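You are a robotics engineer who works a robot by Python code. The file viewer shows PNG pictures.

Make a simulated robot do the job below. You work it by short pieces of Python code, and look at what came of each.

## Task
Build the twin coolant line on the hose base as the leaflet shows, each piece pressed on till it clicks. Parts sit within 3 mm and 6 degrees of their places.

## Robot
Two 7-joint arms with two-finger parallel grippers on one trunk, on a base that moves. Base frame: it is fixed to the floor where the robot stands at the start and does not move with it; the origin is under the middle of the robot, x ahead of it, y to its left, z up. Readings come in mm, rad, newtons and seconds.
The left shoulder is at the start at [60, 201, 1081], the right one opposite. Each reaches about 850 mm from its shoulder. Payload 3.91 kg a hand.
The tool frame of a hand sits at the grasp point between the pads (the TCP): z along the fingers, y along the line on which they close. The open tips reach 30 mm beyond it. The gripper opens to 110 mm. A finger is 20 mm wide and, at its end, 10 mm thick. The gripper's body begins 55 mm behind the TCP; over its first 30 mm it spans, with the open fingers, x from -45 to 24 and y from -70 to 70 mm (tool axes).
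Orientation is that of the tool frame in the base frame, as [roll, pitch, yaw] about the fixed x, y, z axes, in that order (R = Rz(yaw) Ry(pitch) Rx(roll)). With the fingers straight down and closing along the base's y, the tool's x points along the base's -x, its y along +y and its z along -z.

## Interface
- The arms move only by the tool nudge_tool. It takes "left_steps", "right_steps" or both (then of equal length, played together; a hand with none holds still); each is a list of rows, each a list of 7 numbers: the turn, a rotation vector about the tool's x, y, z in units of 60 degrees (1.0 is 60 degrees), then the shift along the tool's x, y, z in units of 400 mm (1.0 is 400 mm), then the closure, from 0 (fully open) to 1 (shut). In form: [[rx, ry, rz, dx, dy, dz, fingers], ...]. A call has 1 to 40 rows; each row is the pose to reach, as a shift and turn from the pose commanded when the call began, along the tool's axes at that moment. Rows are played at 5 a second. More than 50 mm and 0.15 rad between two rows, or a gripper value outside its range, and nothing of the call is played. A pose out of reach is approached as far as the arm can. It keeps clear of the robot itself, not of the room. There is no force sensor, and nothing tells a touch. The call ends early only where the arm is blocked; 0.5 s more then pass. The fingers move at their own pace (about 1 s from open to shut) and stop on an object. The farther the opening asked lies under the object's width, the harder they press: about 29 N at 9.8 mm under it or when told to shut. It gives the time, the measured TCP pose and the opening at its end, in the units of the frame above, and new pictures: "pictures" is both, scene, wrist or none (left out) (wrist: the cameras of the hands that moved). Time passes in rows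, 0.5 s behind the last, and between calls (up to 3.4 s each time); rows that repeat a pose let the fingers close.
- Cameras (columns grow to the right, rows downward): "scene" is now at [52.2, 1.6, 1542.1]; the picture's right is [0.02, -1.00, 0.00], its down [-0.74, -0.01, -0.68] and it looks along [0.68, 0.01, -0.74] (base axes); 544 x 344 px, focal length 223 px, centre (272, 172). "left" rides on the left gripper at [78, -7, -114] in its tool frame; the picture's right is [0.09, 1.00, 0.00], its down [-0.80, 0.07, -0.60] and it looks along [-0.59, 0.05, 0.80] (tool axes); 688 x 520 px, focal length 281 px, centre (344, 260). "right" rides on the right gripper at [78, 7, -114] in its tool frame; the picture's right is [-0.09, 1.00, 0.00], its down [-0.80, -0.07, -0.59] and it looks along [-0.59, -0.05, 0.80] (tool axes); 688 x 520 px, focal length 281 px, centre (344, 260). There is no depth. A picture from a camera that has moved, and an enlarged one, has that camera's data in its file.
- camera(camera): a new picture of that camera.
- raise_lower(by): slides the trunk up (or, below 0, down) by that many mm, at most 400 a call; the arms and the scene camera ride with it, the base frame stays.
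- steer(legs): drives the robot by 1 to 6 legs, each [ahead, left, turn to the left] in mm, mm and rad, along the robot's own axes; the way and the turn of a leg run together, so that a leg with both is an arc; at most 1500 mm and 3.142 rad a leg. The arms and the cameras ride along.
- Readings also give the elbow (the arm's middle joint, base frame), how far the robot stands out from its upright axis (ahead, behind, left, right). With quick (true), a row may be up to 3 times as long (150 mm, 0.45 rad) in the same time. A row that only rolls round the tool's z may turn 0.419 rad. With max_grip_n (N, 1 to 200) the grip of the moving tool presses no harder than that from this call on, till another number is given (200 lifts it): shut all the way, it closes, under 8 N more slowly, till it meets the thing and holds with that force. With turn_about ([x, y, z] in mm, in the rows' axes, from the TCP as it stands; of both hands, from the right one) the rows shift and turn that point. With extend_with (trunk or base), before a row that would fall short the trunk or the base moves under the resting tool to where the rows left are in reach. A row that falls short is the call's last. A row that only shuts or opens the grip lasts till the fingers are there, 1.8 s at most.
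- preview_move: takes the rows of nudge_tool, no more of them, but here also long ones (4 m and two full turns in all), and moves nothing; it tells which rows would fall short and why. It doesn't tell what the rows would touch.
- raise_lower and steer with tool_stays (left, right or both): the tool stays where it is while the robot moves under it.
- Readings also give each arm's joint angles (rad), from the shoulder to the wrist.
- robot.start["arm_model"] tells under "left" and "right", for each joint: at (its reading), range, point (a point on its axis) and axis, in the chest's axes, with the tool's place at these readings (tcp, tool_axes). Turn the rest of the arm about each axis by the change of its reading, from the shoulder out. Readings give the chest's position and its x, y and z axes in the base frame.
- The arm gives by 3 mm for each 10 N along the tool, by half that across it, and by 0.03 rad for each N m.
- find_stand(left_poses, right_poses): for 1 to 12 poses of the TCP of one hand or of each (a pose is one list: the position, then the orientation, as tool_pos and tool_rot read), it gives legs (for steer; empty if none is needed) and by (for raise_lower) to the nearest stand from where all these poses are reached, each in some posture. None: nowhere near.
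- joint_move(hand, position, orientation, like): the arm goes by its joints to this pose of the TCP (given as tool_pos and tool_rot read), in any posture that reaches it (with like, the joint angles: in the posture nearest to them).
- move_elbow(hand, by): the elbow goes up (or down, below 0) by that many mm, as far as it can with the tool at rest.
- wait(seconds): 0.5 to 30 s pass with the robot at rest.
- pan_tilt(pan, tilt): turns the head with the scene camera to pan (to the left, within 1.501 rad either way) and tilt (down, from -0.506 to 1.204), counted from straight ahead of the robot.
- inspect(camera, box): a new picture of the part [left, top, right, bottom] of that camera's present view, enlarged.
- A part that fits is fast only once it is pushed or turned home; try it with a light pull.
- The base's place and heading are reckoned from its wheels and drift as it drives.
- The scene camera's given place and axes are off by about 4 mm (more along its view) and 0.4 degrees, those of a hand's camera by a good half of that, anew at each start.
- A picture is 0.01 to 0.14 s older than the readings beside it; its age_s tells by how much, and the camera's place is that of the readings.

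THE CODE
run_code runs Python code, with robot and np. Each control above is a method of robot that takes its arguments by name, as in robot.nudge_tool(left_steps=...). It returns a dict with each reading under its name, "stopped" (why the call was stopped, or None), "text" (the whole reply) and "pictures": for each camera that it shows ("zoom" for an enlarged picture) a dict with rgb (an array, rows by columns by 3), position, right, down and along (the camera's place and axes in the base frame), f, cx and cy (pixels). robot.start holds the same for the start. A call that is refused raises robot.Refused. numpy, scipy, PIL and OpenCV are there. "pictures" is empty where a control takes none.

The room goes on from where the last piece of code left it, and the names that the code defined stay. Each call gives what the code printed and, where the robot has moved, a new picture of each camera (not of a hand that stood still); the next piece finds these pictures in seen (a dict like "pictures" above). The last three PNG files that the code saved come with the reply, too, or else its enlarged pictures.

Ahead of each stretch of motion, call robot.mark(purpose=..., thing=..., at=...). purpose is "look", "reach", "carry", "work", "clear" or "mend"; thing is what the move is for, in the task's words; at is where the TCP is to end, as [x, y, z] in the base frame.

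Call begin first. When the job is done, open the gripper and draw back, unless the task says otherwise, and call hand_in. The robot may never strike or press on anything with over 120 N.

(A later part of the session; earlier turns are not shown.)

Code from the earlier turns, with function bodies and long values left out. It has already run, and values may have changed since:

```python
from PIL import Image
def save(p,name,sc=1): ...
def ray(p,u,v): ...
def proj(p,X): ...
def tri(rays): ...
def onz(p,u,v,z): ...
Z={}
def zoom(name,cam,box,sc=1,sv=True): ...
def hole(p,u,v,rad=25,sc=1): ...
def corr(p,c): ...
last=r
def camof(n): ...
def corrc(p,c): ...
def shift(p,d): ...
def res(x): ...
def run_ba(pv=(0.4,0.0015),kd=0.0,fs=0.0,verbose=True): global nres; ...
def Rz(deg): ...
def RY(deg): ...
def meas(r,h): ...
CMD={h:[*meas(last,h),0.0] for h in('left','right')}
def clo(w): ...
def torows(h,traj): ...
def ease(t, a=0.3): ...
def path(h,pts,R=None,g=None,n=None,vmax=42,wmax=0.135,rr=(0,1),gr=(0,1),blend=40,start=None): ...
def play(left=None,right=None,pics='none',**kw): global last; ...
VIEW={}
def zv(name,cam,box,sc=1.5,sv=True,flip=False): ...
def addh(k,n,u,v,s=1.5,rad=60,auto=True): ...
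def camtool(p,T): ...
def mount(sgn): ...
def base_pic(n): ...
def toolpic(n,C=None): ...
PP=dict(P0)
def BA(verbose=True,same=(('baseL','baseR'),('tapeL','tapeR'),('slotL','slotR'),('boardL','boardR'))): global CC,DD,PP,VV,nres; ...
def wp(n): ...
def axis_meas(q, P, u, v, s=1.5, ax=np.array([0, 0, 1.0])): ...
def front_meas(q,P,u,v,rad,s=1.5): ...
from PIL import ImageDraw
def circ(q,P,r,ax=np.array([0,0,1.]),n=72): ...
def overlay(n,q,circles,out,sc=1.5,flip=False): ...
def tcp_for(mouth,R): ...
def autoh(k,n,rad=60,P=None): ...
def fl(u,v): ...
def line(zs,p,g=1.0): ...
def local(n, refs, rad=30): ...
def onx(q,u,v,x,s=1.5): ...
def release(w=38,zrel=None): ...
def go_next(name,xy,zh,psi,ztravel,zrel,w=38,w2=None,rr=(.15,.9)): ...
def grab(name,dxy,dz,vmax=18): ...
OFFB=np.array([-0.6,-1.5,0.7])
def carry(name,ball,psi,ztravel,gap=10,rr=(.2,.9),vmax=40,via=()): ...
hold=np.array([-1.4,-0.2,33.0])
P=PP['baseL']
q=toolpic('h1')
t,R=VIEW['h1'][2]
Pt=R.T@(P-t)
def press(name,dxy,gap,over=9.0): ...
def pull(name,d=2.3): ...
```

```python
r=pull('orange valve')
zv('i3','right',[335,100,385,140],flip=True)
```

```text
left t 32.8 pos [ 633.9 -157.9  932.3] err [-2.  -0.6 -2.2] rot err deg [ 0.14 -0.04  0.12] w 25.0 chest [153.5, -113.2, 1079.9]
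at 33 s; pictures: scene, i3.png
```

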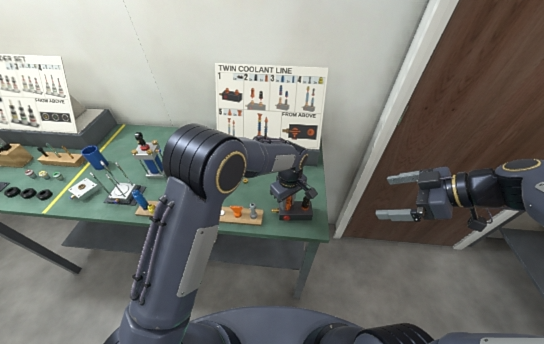

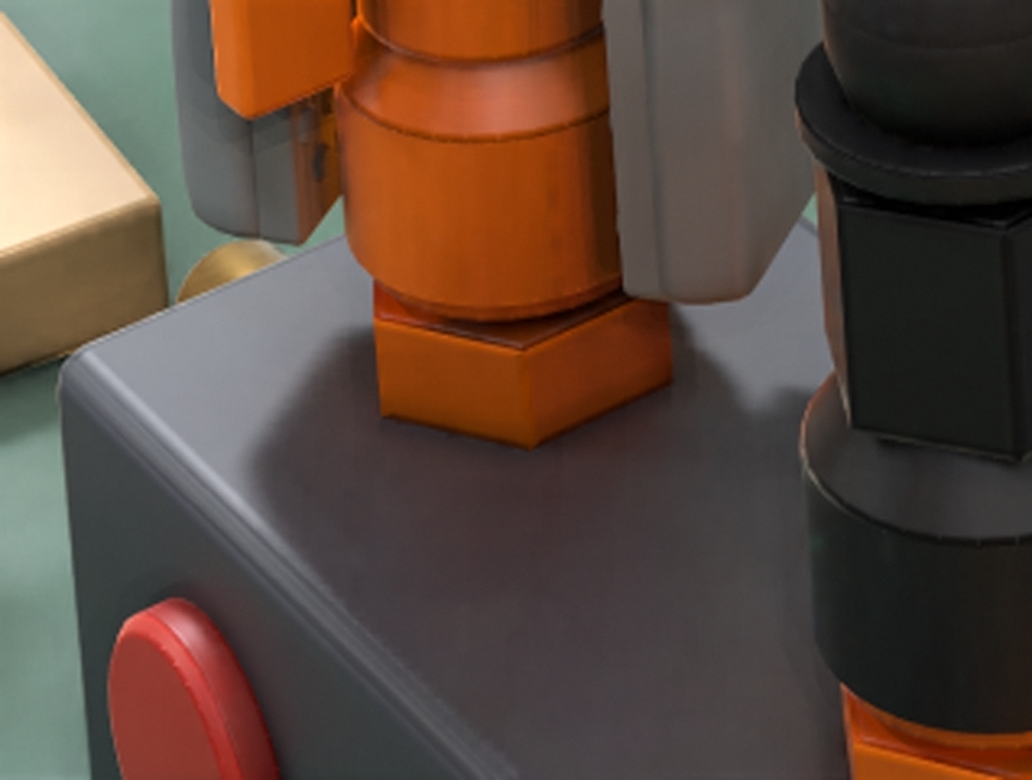

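```python
OFF=np.array([-1.0,-0.2,1.1])
def fetch(prev,name,xy,zg,psi,zup,zover,w=38,rr=(.15,.75),close=True,zslow=None):
    p=CMD['left'][0].copy();zrel=last['left_tool_pos'][2]-1.0
    robot.mark(purpose='clear',thing=prev,at=[round(p[0],1),round(p[1],1),zup])
    play(release(38,zrel))
    tgt=np.r_[xy,zg];c=tgt-OFF
    robot.mark(purpose='reach',thing=name,at=tgt.round(1).tolist())
    t=path('left',[[p[0],p[1],zup],[c[0],c[1],zover],c],RY(psi),clo(w),vmax=40,rr=rr,gr=(.3,.7),blend=22)
    # slow the way down round the piece
    k=next(i for i,x in enumerate(t) if np.linalg.norm(x[0][:2]-c[:2])<0.3)
    z0=t[k][0][2];n=max(3,int(np.ceil((z0-c[2])/13)))
    t=t[:k+1]+[(np.r_[c[:2],z0+(c[2]-z0)*(1-(1-f)**1.6)],t[-1][1],t[-1][2]) for f in np.arange(1,n+1)/n]
    if close: t+=[t[-1],(t[-1][0],t[-1][1],1.0)]
    print(len(t),[x[0].round(0).tolist() for x in t[k-3:]]);return play(t)
r=fetch('orange valve','short blue piece',PP['short'][:2],894.2,36.3,1018,1000)
zv('j1','left',[255,165,445,309])
zv('j2','right',[295,85,415,176],flip=True)
```

```text
left t 33.9 pos [ 634.2 -157.8  933.6] err [-1.7 -0.5  2.3] rot err deg [ 0.14 -0.04  0.12] w 38.2 chest [153.0, -113.0, 1080.2]
20 [[631.0, 52.0, 1005.0], [630.0, 91.0, 1002.0], [629.0, 124.0, 988.0], [629.0, 125.0, 954.0], [629.0, 125.0, 936.0], [629.0, 125.0, 920.0], [629.0, 125.0, 907.0], [629.0, 125.0, 898.0], [629.0, 125.0, 893.0], [629.0, 125.0, 893.0], [629.0, 125.0, 893.0]]
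left t 38.8 pos [629.3 124.9 894.8] err [ 0.4 -0.1  1.7] rot err deg [0.14 0.25 0.12] w 25.3 chest [152.7, -110.8, 1081.4]
at 39 s; pictures: scene, left, j1.png, j2.png
```

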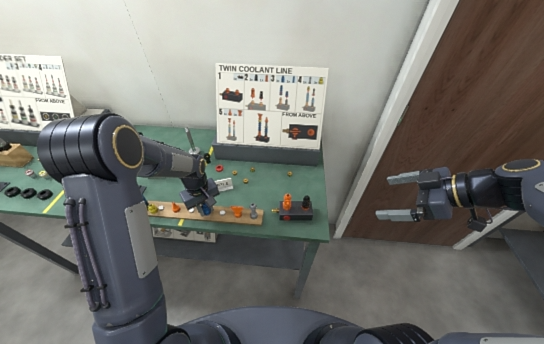

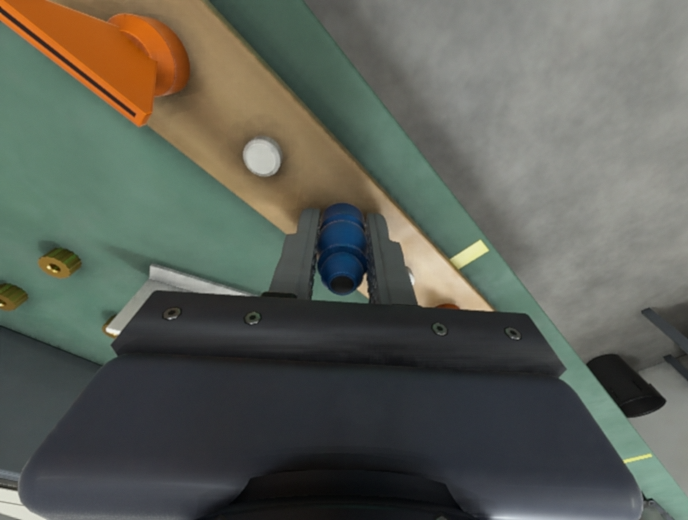

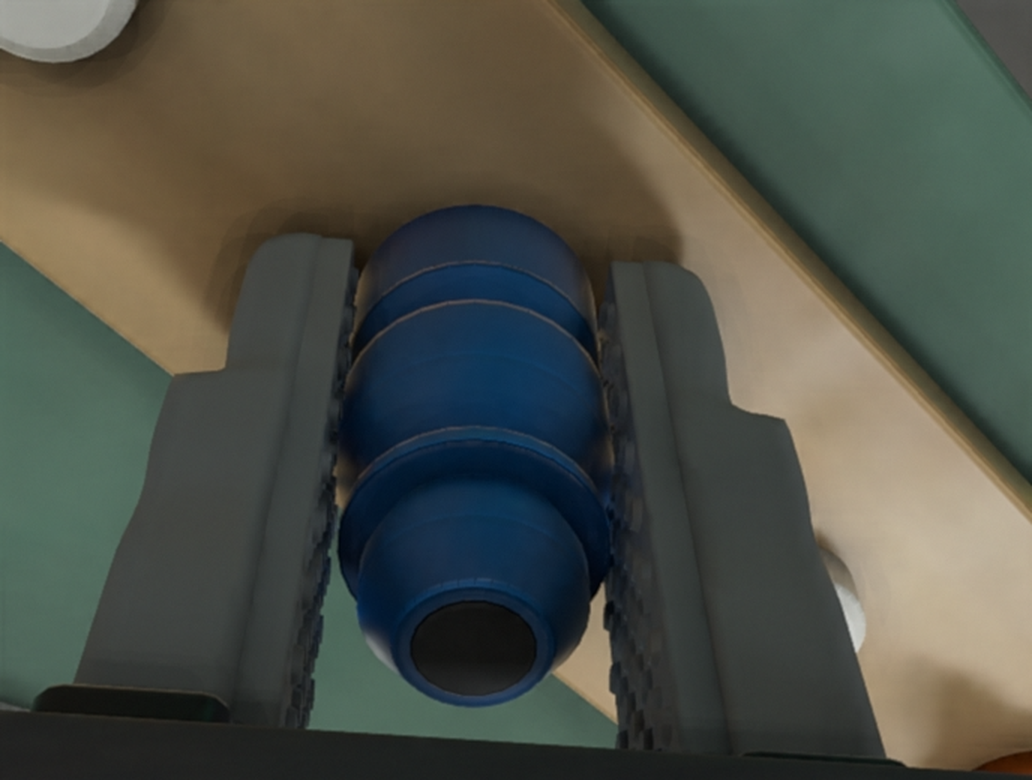

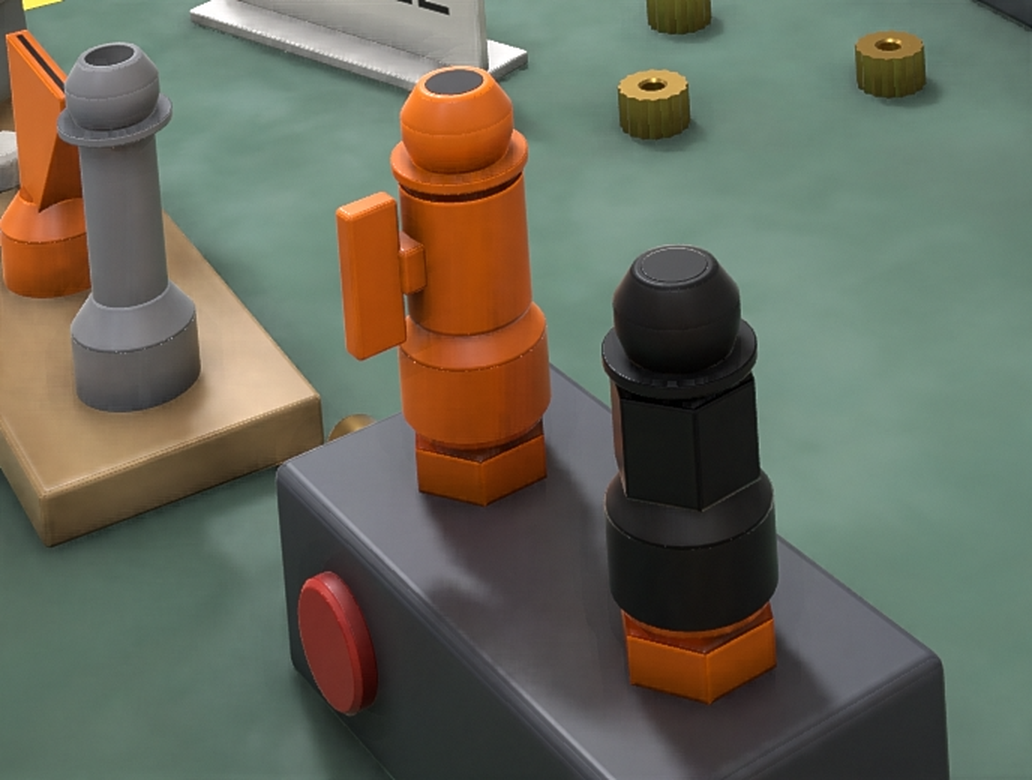

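```python
q=toolpic('j1');t,R=VIEW['j1'][2];zt=t[2]-PP['short'][2]
c=onz(q,474/1.5,648/1.5,zt);print(zt,c,onz(q,476/1.5,261/1.5,zt+56.5-13),onz(q,478/1.5,205/1.5,zt+56.5))
q=local('j2',['grey'],20)
print('valve top',axis_meas(q,PP['baseL'],*fl(454,82)),'black top',axis_meas(q,PP['baseR'],*fl(674,265)))
hold=np.array([(c[0]+0.0),0.0,zt+56.5])
topR=PP['baseR']+[0,0,38];topL=PP['baseL']+[0,0,46.5]
r=carry('short blue piece',topR,36.3,(1000,1024))
zv('k1','left',[255,140,445,284])
zv('k2','right',[290,105,385,177],flip=True)
```

```text
-22.789976854642077 [  0.482   -0.0233 -22.79  ] [12.8542 -1.0692 20.71  ] [12.832  -0.9023 33.71  ]
shift [[ 2.2 -0.1]]
valve top (np.float64(46.1), np.float64(-0.1)) black top (np.float64(38.1), np.float64(-0.2))
17
left t 43.1 pos [ 637.  -221.1  995.4] err [-0.5 -1.3  0.9] rot err deg [-0.04 -0.1   0.12] w 25.3 chest [153.1, -111.7, 1080.7]
at 43 s; pictures: scene, left, k1.png, k2.png
```

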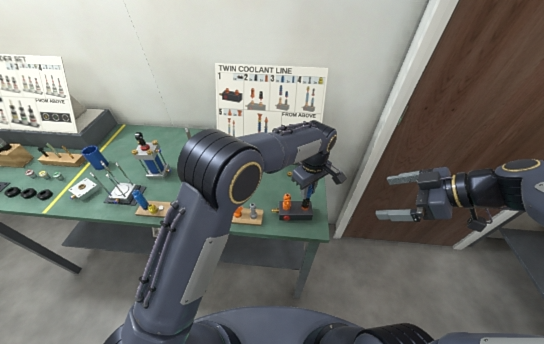

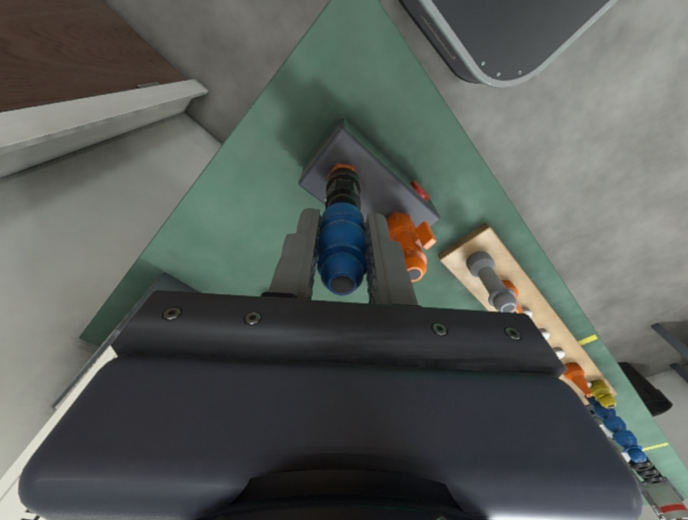

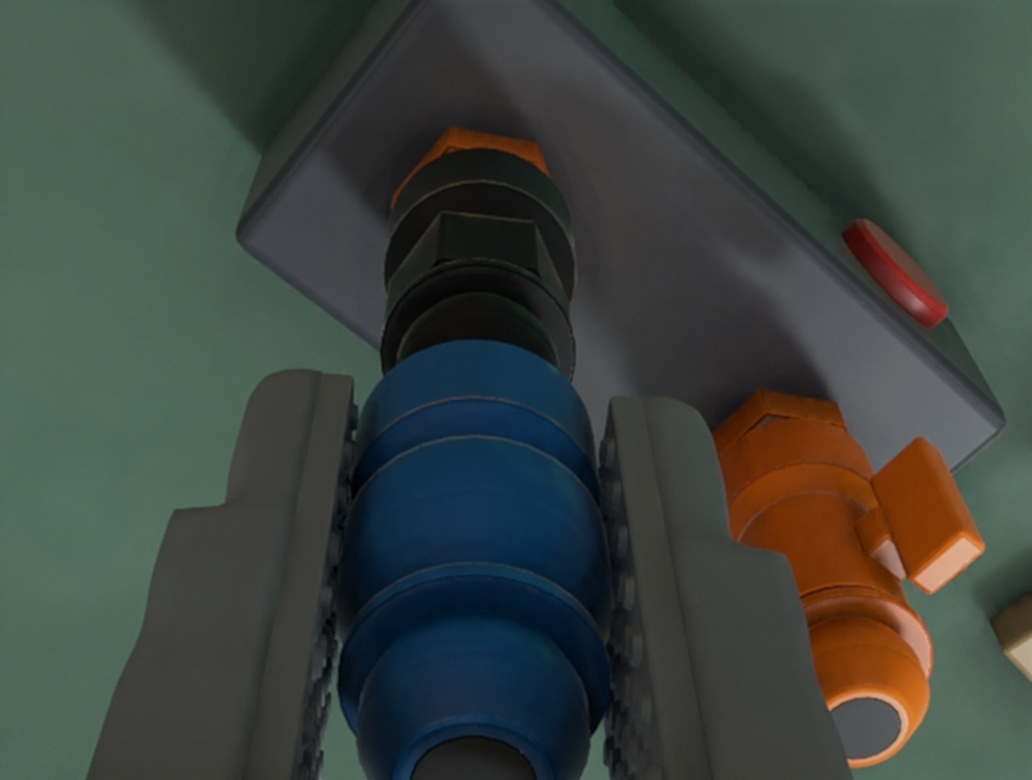

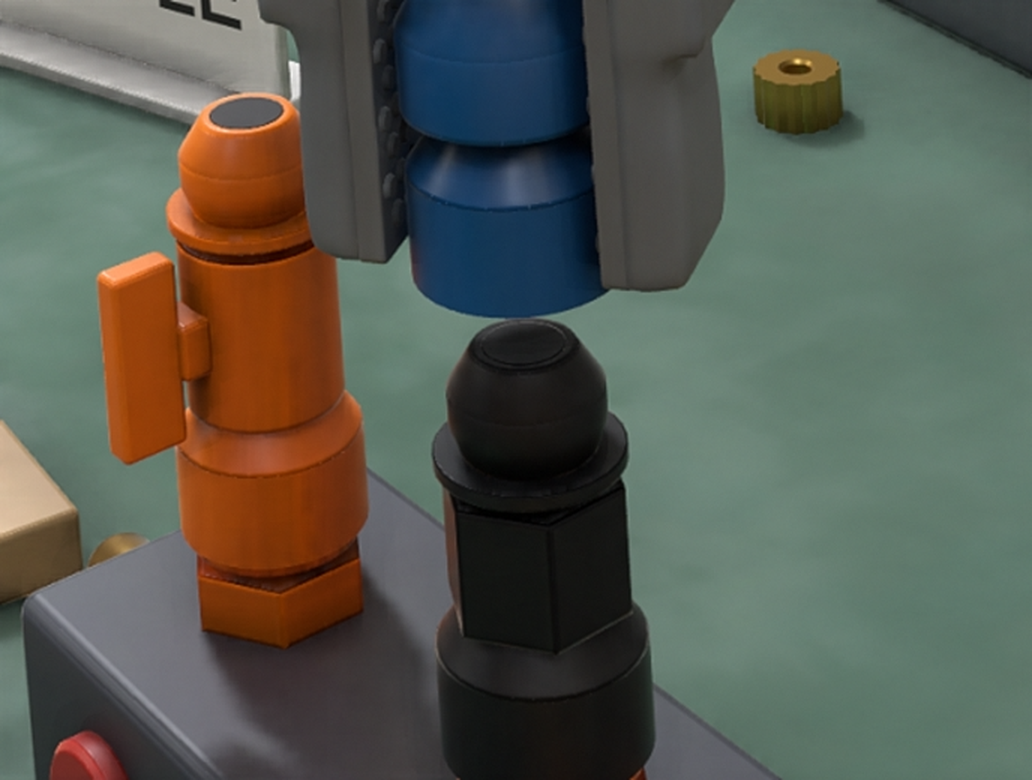

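```python
def align(side,lc,P,top,sock,collar,mouth,lcol,lsock):
    q=dict(wp(side));uv=proj(q,P);e=np.array(fl(*top))/1.5-uv;q['cx']+=e[0];q['cy']+=e[1]
    s=[axis_meas(q,P,*fl(*p)) for p in sock];c=[axis_meas(q,P,*fl(*p)) for p in collar]
    print('shift',e.round(1),'socket',np.array(s).tolist(),'collar',np.array(c).tolist(),'gap',front_meas(q,P,*fl(*mouth),13))
    a=np.mean([r-13*np.sign(r) for _,r in s])-np.mean([r-12*np.sign(r) for _,r in c])
    d=(P-q['position'])[:2];d/=np.linalg.norm(d);n1=np.array([d[1],-d[0]])
    ql=toolpic(lc);t,R=VIEW[lc][2];Pt=R.T@(P-t)
    cl=[axis_meas(ql,Pt,*p) for p in lcol]
    b=np.mean([r for _,r in cl])+Pt[1]-0.0
    print('ball in tool (pred)',Pt.round(1),'collar',np.array(cl).tolist(),'ball y in tool',round(b,2),'side offset',round(a,2))
    pred=(R@np.r_[Pt[:2]-hold[:2],0])[:2]
    A=np.array([n1/0.25,R[:2,1]/0.3,[1/0.8,0],[0,1/0.8]]);y=np.r_[-a/0.25,(b-hold[1])/0.3,pred/0.8]
    x=np.linalg.lstsq(A,y,rcond=None)[0];print('pred',pred.round(2),'corr',x.round(2))
    overlay(lc,ql,[(Pt+[0,0,13.8],12,'red'),(hold,13,'cyan'),(hold-[0,0,13],13,'cyan')],'o.png')
    return x
dx=align('k2','k1',topR,(524,343),[(406,190),(413,275)],[(432,458),(628,446)],(520,317),[(380,352),(576,355)],None)
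```

```text
shift [6.6 3.2] socket [[20.5, -13.0], [9.7, -12.9]] collar [[-13.7, -12.1], [-13.7, 11.8]] gap 10.1
ball in tool (pred) [ 0.8 -0.1 43.9] collar [[8.8, -11.7], [8.3, 12.0]] ball y in tool 0.1 side offset 0.2
pred [-0.19 -0.2 ] corr [-0.3  -0.11]
at 43 s; pictures: o.png
```

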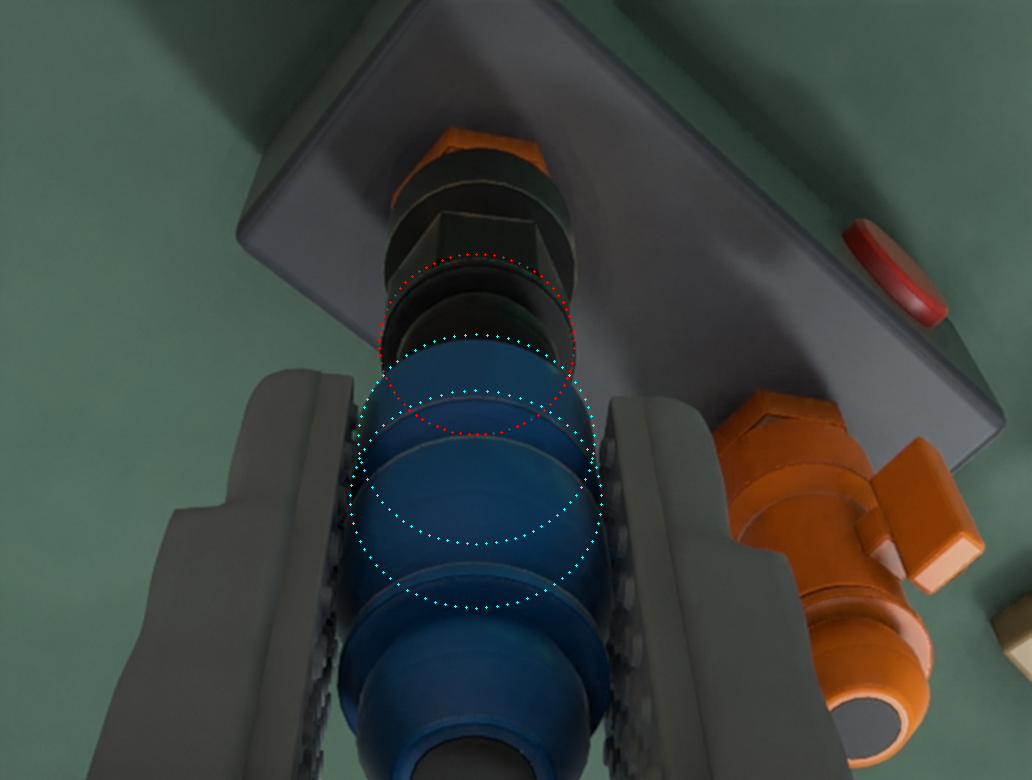

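```python
r=press('short blue piece',dx,10.1)
zv('m1','right',[303,120,363,165],flip=True)
assert last['left_tool_pos'][2]<topR[2]-13+hold[2]+1.5
r=pull('short blue piece')
zv('m2','right',[303,120,363,165],flip=True)
zv('m3','left',[255,165,445,309])
```

```text
left t 45.4 pos [ 636.5 -221.   972.4] err [-0.7 -1.1 10. ] rot err deg [-0.26 -0.19  0.17] w 25.3 chest [151.2, -111.6, 1080.3]
left t 46.4 pos [ 636.5 -221.   972.5] err [-0.7 -1.1 -2.2] rot err deg [-0.23 -0.03  0.17] w 25.3 chest [153.4, -111.9, 1080.0]
at 46 s; pictures: scene, left, m1.png, m2.png, m3.png
```

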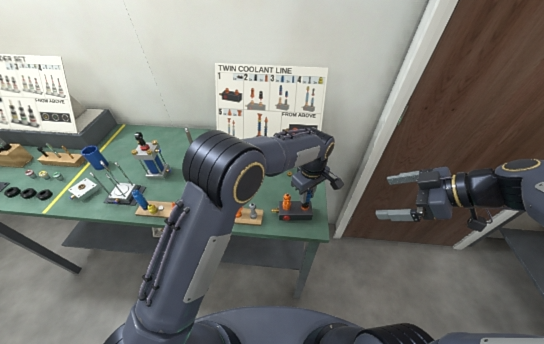

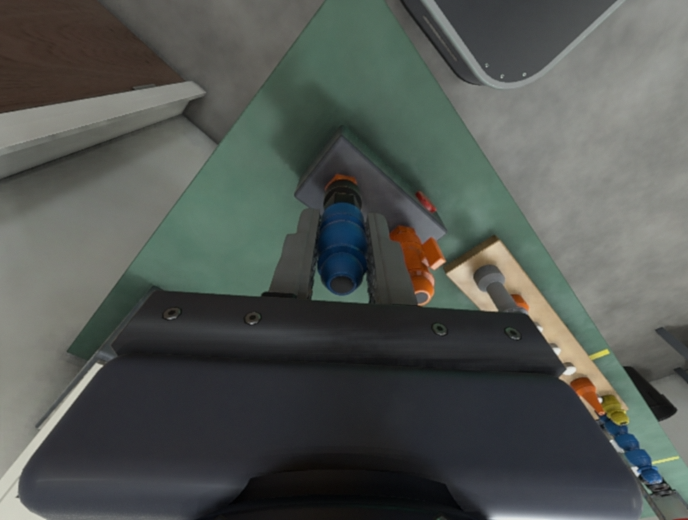

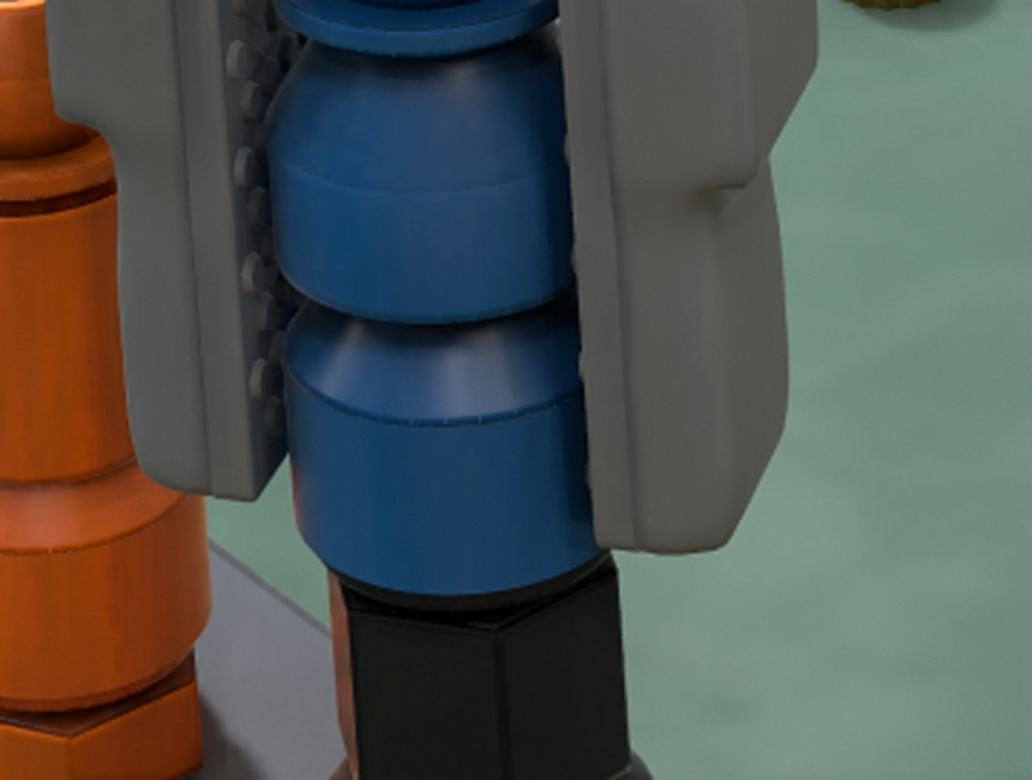

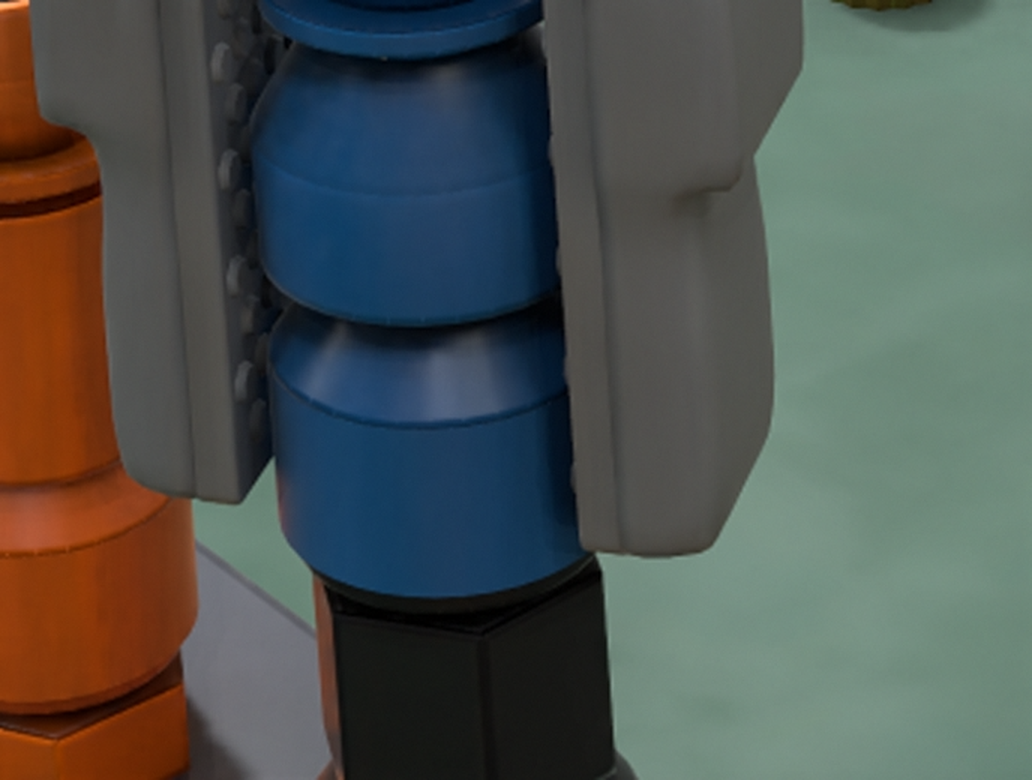

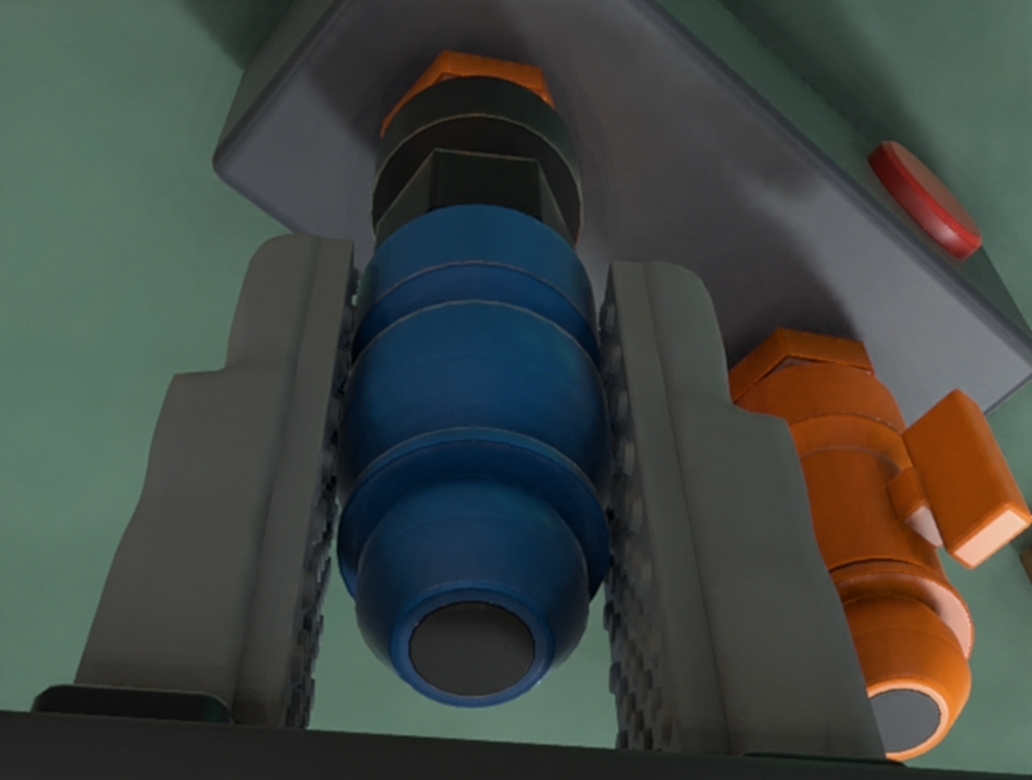

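```python
X,e=tri([ray(wp(n),u/s,v/s) for n,u,v,s in[('S3',48,230,2),('L4',912,590,1.5),('r2',945,415,1.5)]]);print(X,e)
X2,e=tri([ray(wp(n),u/s,v/s) for n,u,v,s in[('S3',158,64,2),('r2',820,575,1.5)]]);print(X2,e)
zv('n1','scene',[75,125,185,225],2)
q=wp('n1')
im=Image.open('n1.png');d=ImageDraw.Draw(im)
for B_ in(X,X2):
    for z in(900,950,1000,1050):
        u,v=proj(q,[B_[0],B_[1],z])*2;d.ellipse([u-2,v-2,u+2,v+2],fill='red');d.text((u+4,v),str(z),fill='red')
im.save('n1.png')
```

```text
[677.5917 432.589  882.2183] [0.6643962019671587, 0.4969598995868649, 0.47252094999022015]
[729.2272 426.1087 884.6595] [0.38854021498808405, 0.3885402149880308]
at 46 s; pictures: n1.png
```

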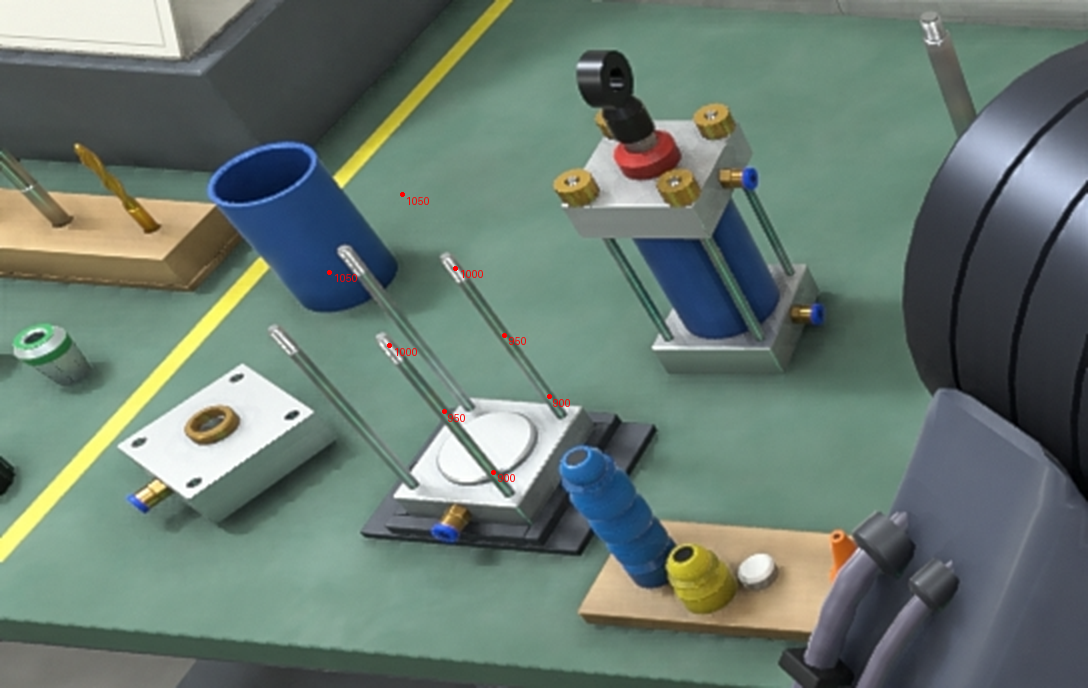

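```python
autoh('long','n1',16);autoh('yellow','n1',16);BA(False);print(PP['long'],PP['yellow'])
OFF=np.array([-0.7,0.2,1.2])
r=fetch('short blue piece','long blue piece',PP['long'][:2],914,36.3,1054,1030,w=38)
zv('o1','left',[245,135,465,301])
zv('o2','right',[290,105,410,196],flip=True)
```

```text
long n1 [-0.3  0. ] [ 6.  10.6]
yellow n1 [-0.2  0.1] [ 6.9 10.7]
cost 81.67510371103424 obs 45.61218219220307 146
[[ 1.3753 -0.3509 -6.3711 -0.002   0.0043  0.0011]
 [ 2.3957 -0.4335 -0.6082 -0.0004 -0.0028 -0.0012]
 [ 0.7206 -1.9756 -3.2259  0.0029  0.0005 -0.0001]] [ 9.3537  1.0232 29.949 ]
[644.8718 348.0275 957.4776] [630.0267 314.7681 897.5634]
left t 47.3 pos [ 635.5 -219.6  972.1] err [-1.7  0.3  0.6] rot err deg [ 0.04 -0.11  0.06] w 38.5 chest [152.5, -111.9, 1081.8]
30 [[644.0, 260.0, 1034.0], [645.0, 300.0, 1032.0], [645.0, 337.0, 1029.0], [646.0, 348.0, 1001.0], [646.0, 348.0, 982.0], [646.0, 348.0, 964.0], [646.0, 348.0, 949.0], [646.0, 348.0, 936.0], [646.0, 348.0, 925.0], [646.0, 348.0, 917.0], [646.0, 348.0, 913.0], [646.0, 348.0, 913.0], [646.0, 348.0, 913.0]]
left t 54.5 pos [645.1 347.6 913.7] err [-0.5 -0.2  0.9] rot err deg [-0.03 -0.02  0.06] w 25.2 chest [153.5, -110.9, 1080.8]
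at 55 s; pictures: scene, left, o1.png, o2.png
```

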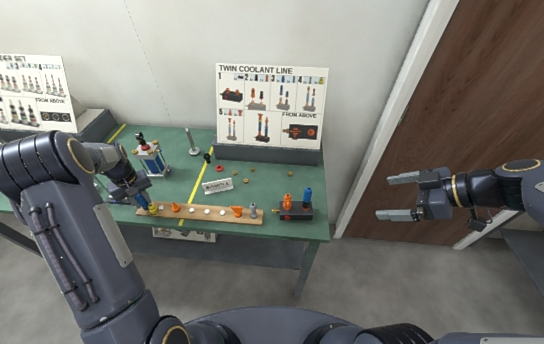

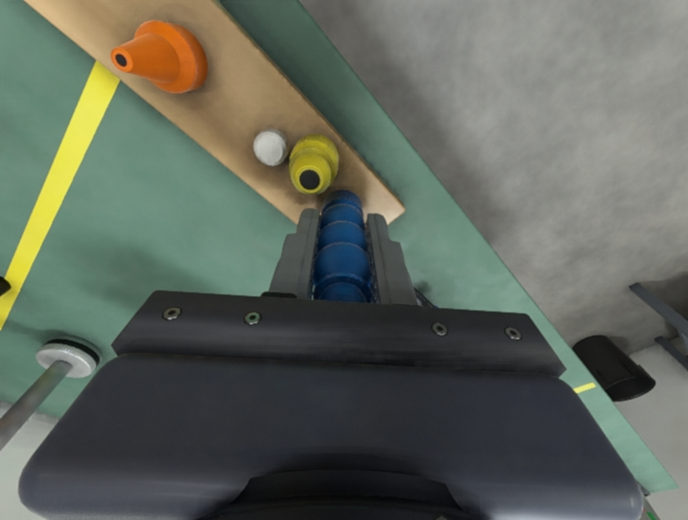

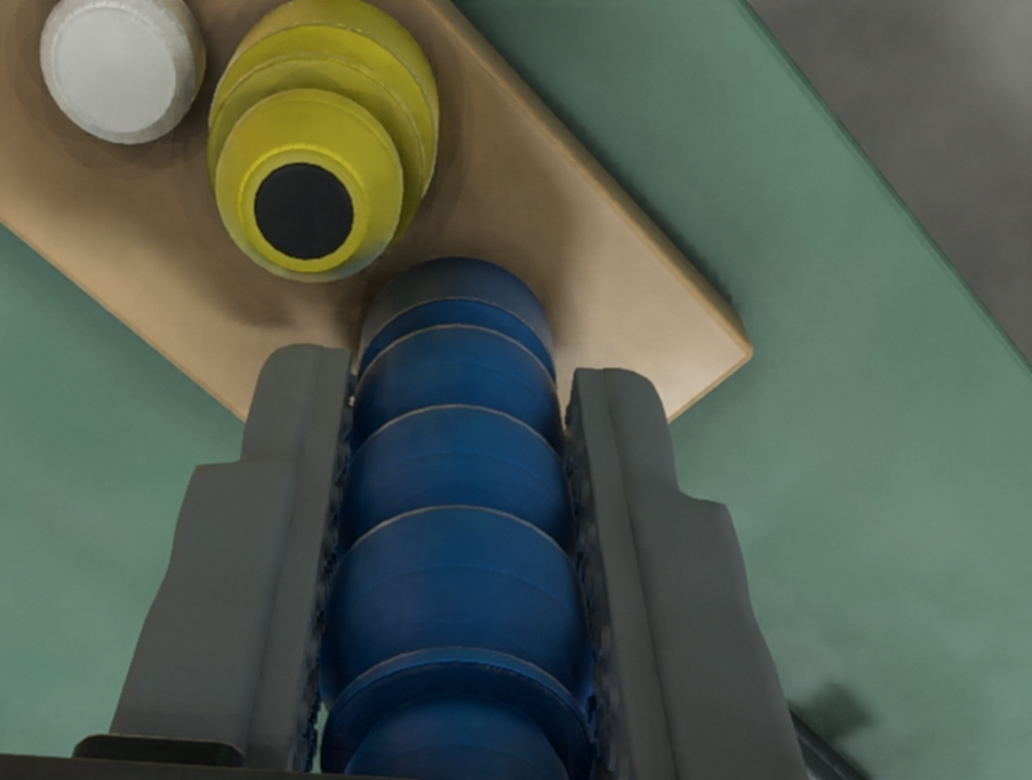

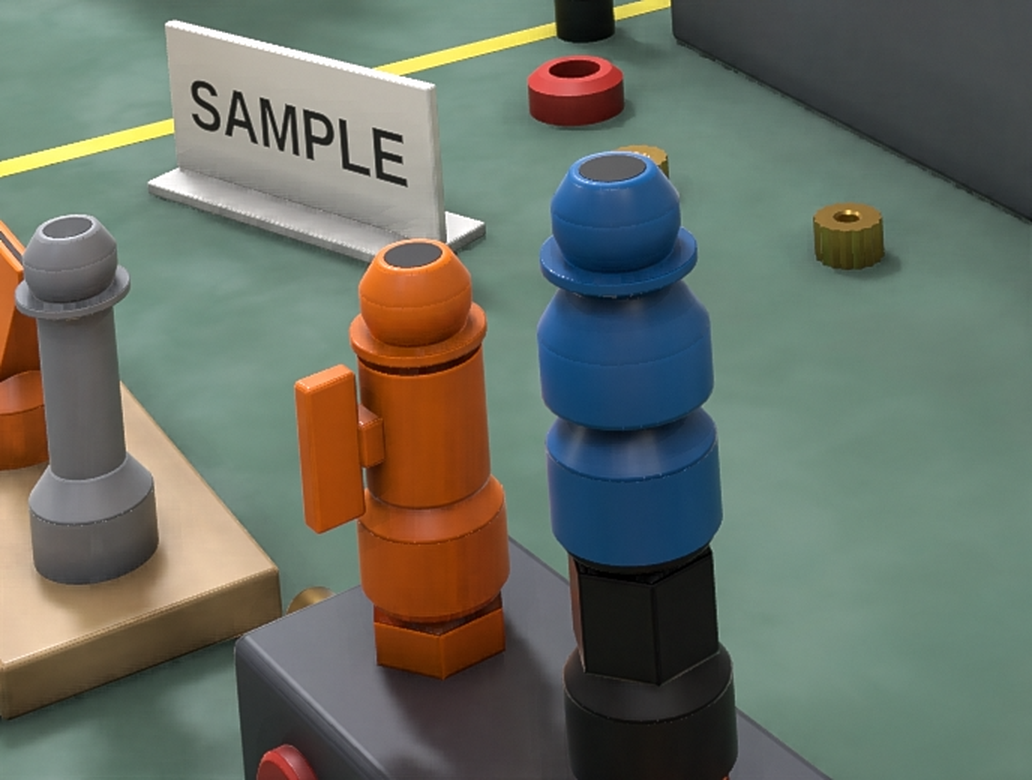

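```python
zv('o3','left',[90,5,240,118],sv=False)
autoh('yellow','o1',60);autoh('round','o3',40);BA(False);print(PP['yellow'],PP['round'])
q=toolpic('o1');t,R=VIEW['o1'][2];zb=t[2]-861.0
pts=[onz(q,u/1.5,v/1.5,zb-h) for u,v,h in[(460,257,0),(460,297,13),(460,325,20),(460,405,40),(460,505,60)]];print(zb,np.round(pts,1))
hold=np.array([pts[1][0]-13+0.3,0.0,zb]);print(hold)
q=local('o2',['grey'],20)
print('valve top',axis_meas(q,PP['baseL'],*fl(413,256)),'short top',axis_meas(q,PP['baseR'],*fl(613,168)))
topL=PP['baseL']+[0,0,46.3]
r=carry('long blue piece',topL,36.3,(1000,1046))
zv('p1','left',[255,130,445,274])
zv('p2','right',[310,120,405,192],flip=True)
```

```text
yellow o1 [-8.5  0.2] [63.1 68.3]
round o3 [-17.5   2.5] [42.8 67.2]
cost 85.54865854069466 obs 46.525937545476864 150
[[ 0.7208 -0.2643 -5.921  -0.0019  0.0052  0.0016]
 [ 2.5406 -0.5896 -0.4236 -0.0004 -0.0032 -0.0007]
 [ 0.8641 -1.9923 -2.9522  0.0027 -0.0001  0.0006]] [ 9.3008  0.9519 29.9479]
[630.2117 314.2318 897.9293] [636.6697 236.1173 906.2368]
52.700000000000045 [[12.9 -0.8 52.7]
 [13.  -0.8 39.7]
 [12.4 -0.8 32.7]
 [12.3 -0.7 12.7]
 [12.3 -0.6 -7.3]]
[ 0.2537  0.     52.7   ]
shift [[-1.9  2.4]]
valve top (np.float64(45.9), np.float64(0.0)) short top (np.float64(81.1), np.float64(-0.5))
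22
left t 59.9 pos [ 636.2 -156.5 1023.6] err [ 0.1 -0.6  1.8] rot err deg [-0.03 -0.02  0.06] w 25.2 chest [153.8, -111.7, 1080.1]
at 60 s; pictures: scene, left, p1.png, p2.png
```

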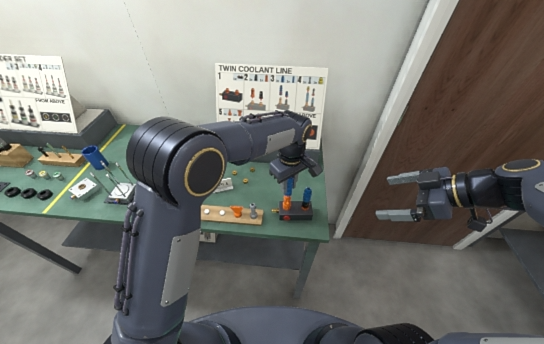

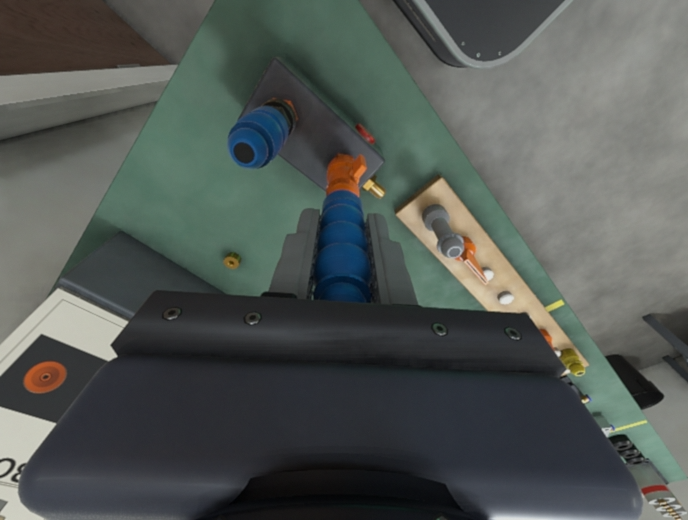

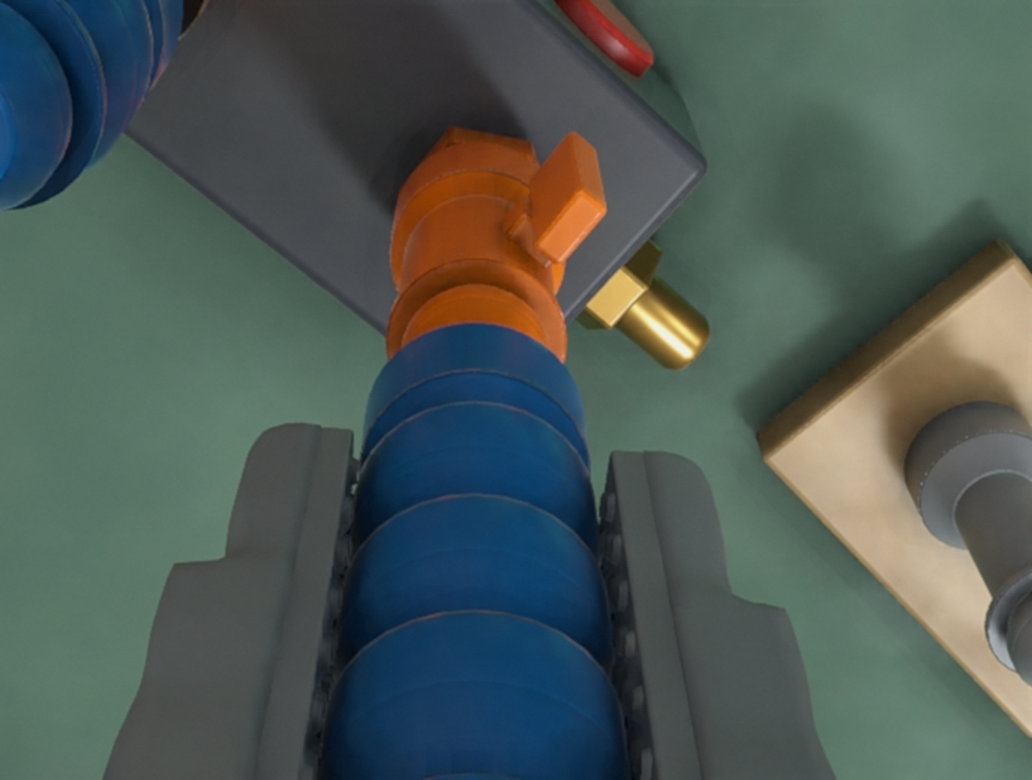

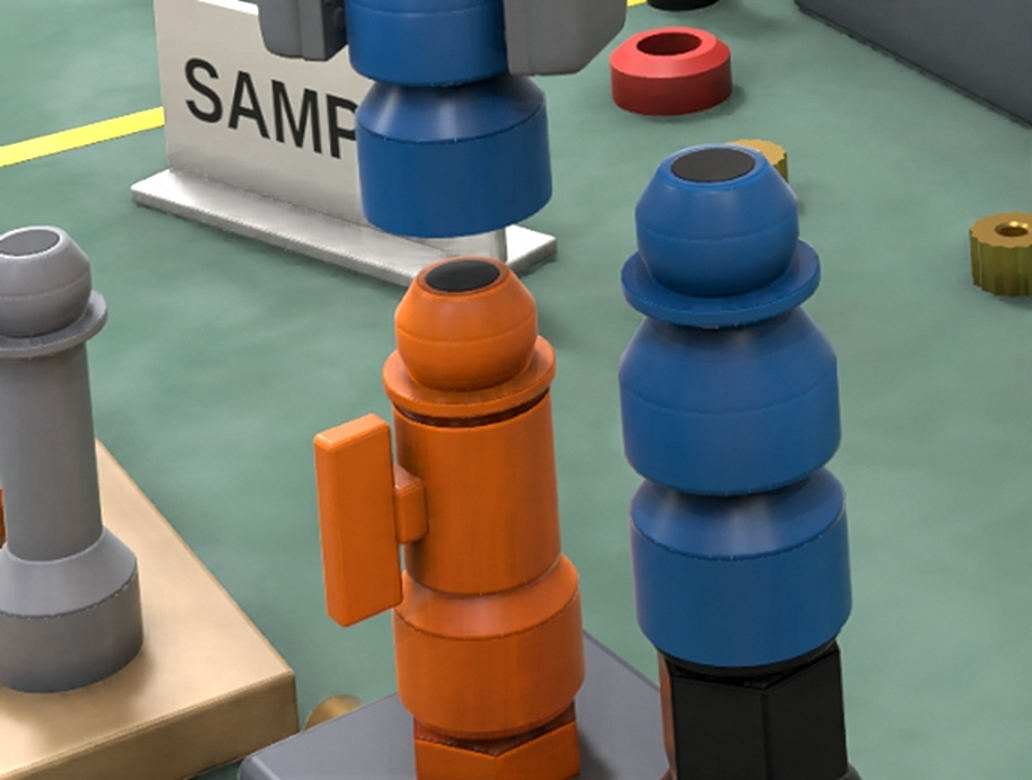

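```python
zv('p3','left',[205,100,315,183],sv=False)
topL=PP['baseL']+[0,0,46.0]
dx=align('p2','p1',topL,(462,276),[(356,125),(362,200),(546,105),(552,185)],[(383,370),(556,358)],(455,237),[(387,340),(567,345)],None)
q=toolpic('p3');t,R=VIEW['p3'][2];Pt=R.T@(PP['baseR']+[0,0,81.3]-t);uv=proj(q,Pt);a,b,ev=hole(Z['p3'],*uv,rad=80);print('short top off (world)',R@(onz(q,a,b,Pt[2])-Pt))
```

```text
shift [5.1 2.2] socket [[23.1, -12.9], [12.4, -12.9], [23.3, 13.3], [11.8, 13.3]] collar [[-12.1, -11.8], [-13.0, 12.1]] gap 11.2
ball in tool (pred) [ 1.3 -0.2 64.1] collar [[6.9, -11.6], [5.8, 11.8]] ball y in tool -0.14 side offset 0.05
pred [-0.72 -0.83] corr [-0.48 -0.64]
short top off (world) [ 0.5869  0.8661 -0.0002]
at 60 s; pictures: o.png
```

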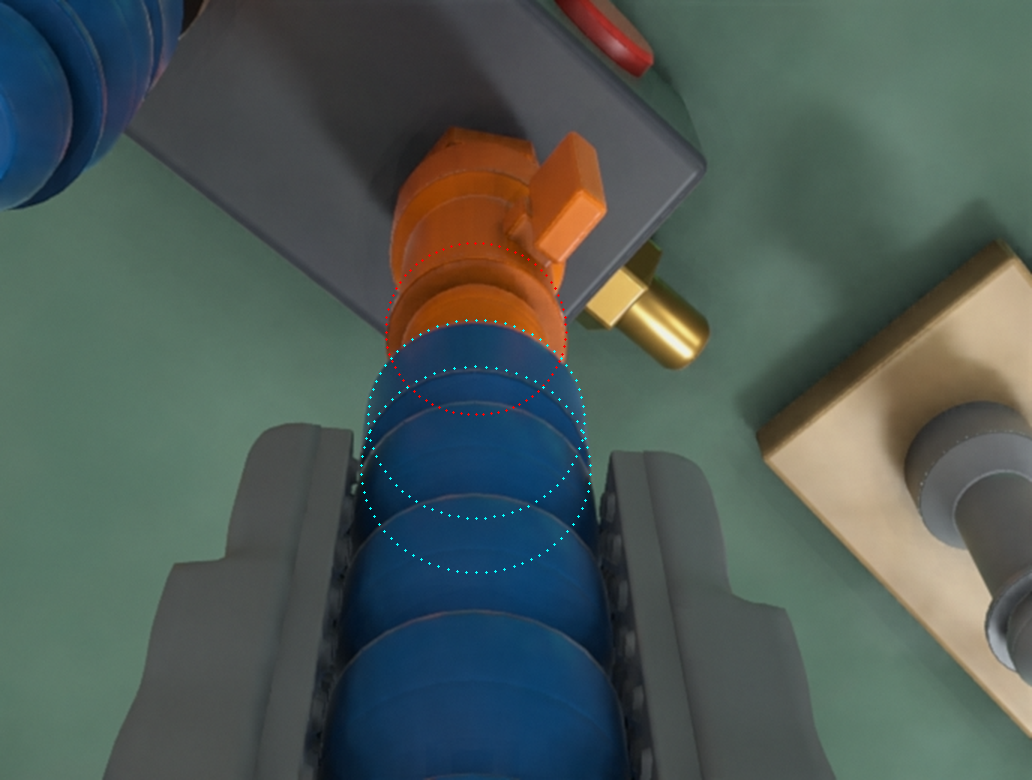

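```python
r=press('long blue piece',[0,-0.05],11.2)
zv('m1','right',[330,125,390,170],flip=True)
assert last['left_tool_pos'][2]<topL[2]-13+hold[2]+2
r=pull('long blue piece')
zv('m2','right',[330,125,390,170],flip=True)
```

```text
left t 62.2 pos [ 634.5 -156.2  998.4] err [-1.6 -0.3  9.8] rot err deg [-0.12 -0.09  0.  ] w 25.4 chest [152.0, -110.9, 1081.9]
left t 63.2 pos [ 634.7 -156.   998.4] err [-1.4 -0.1 -2.3] rot err deg [-0.27  0.02  0.  ] w 25.4 chest [154.4, -112.5, 1080.5]
at 63 s; pictures: scene, left, m1.png, m2.png
```

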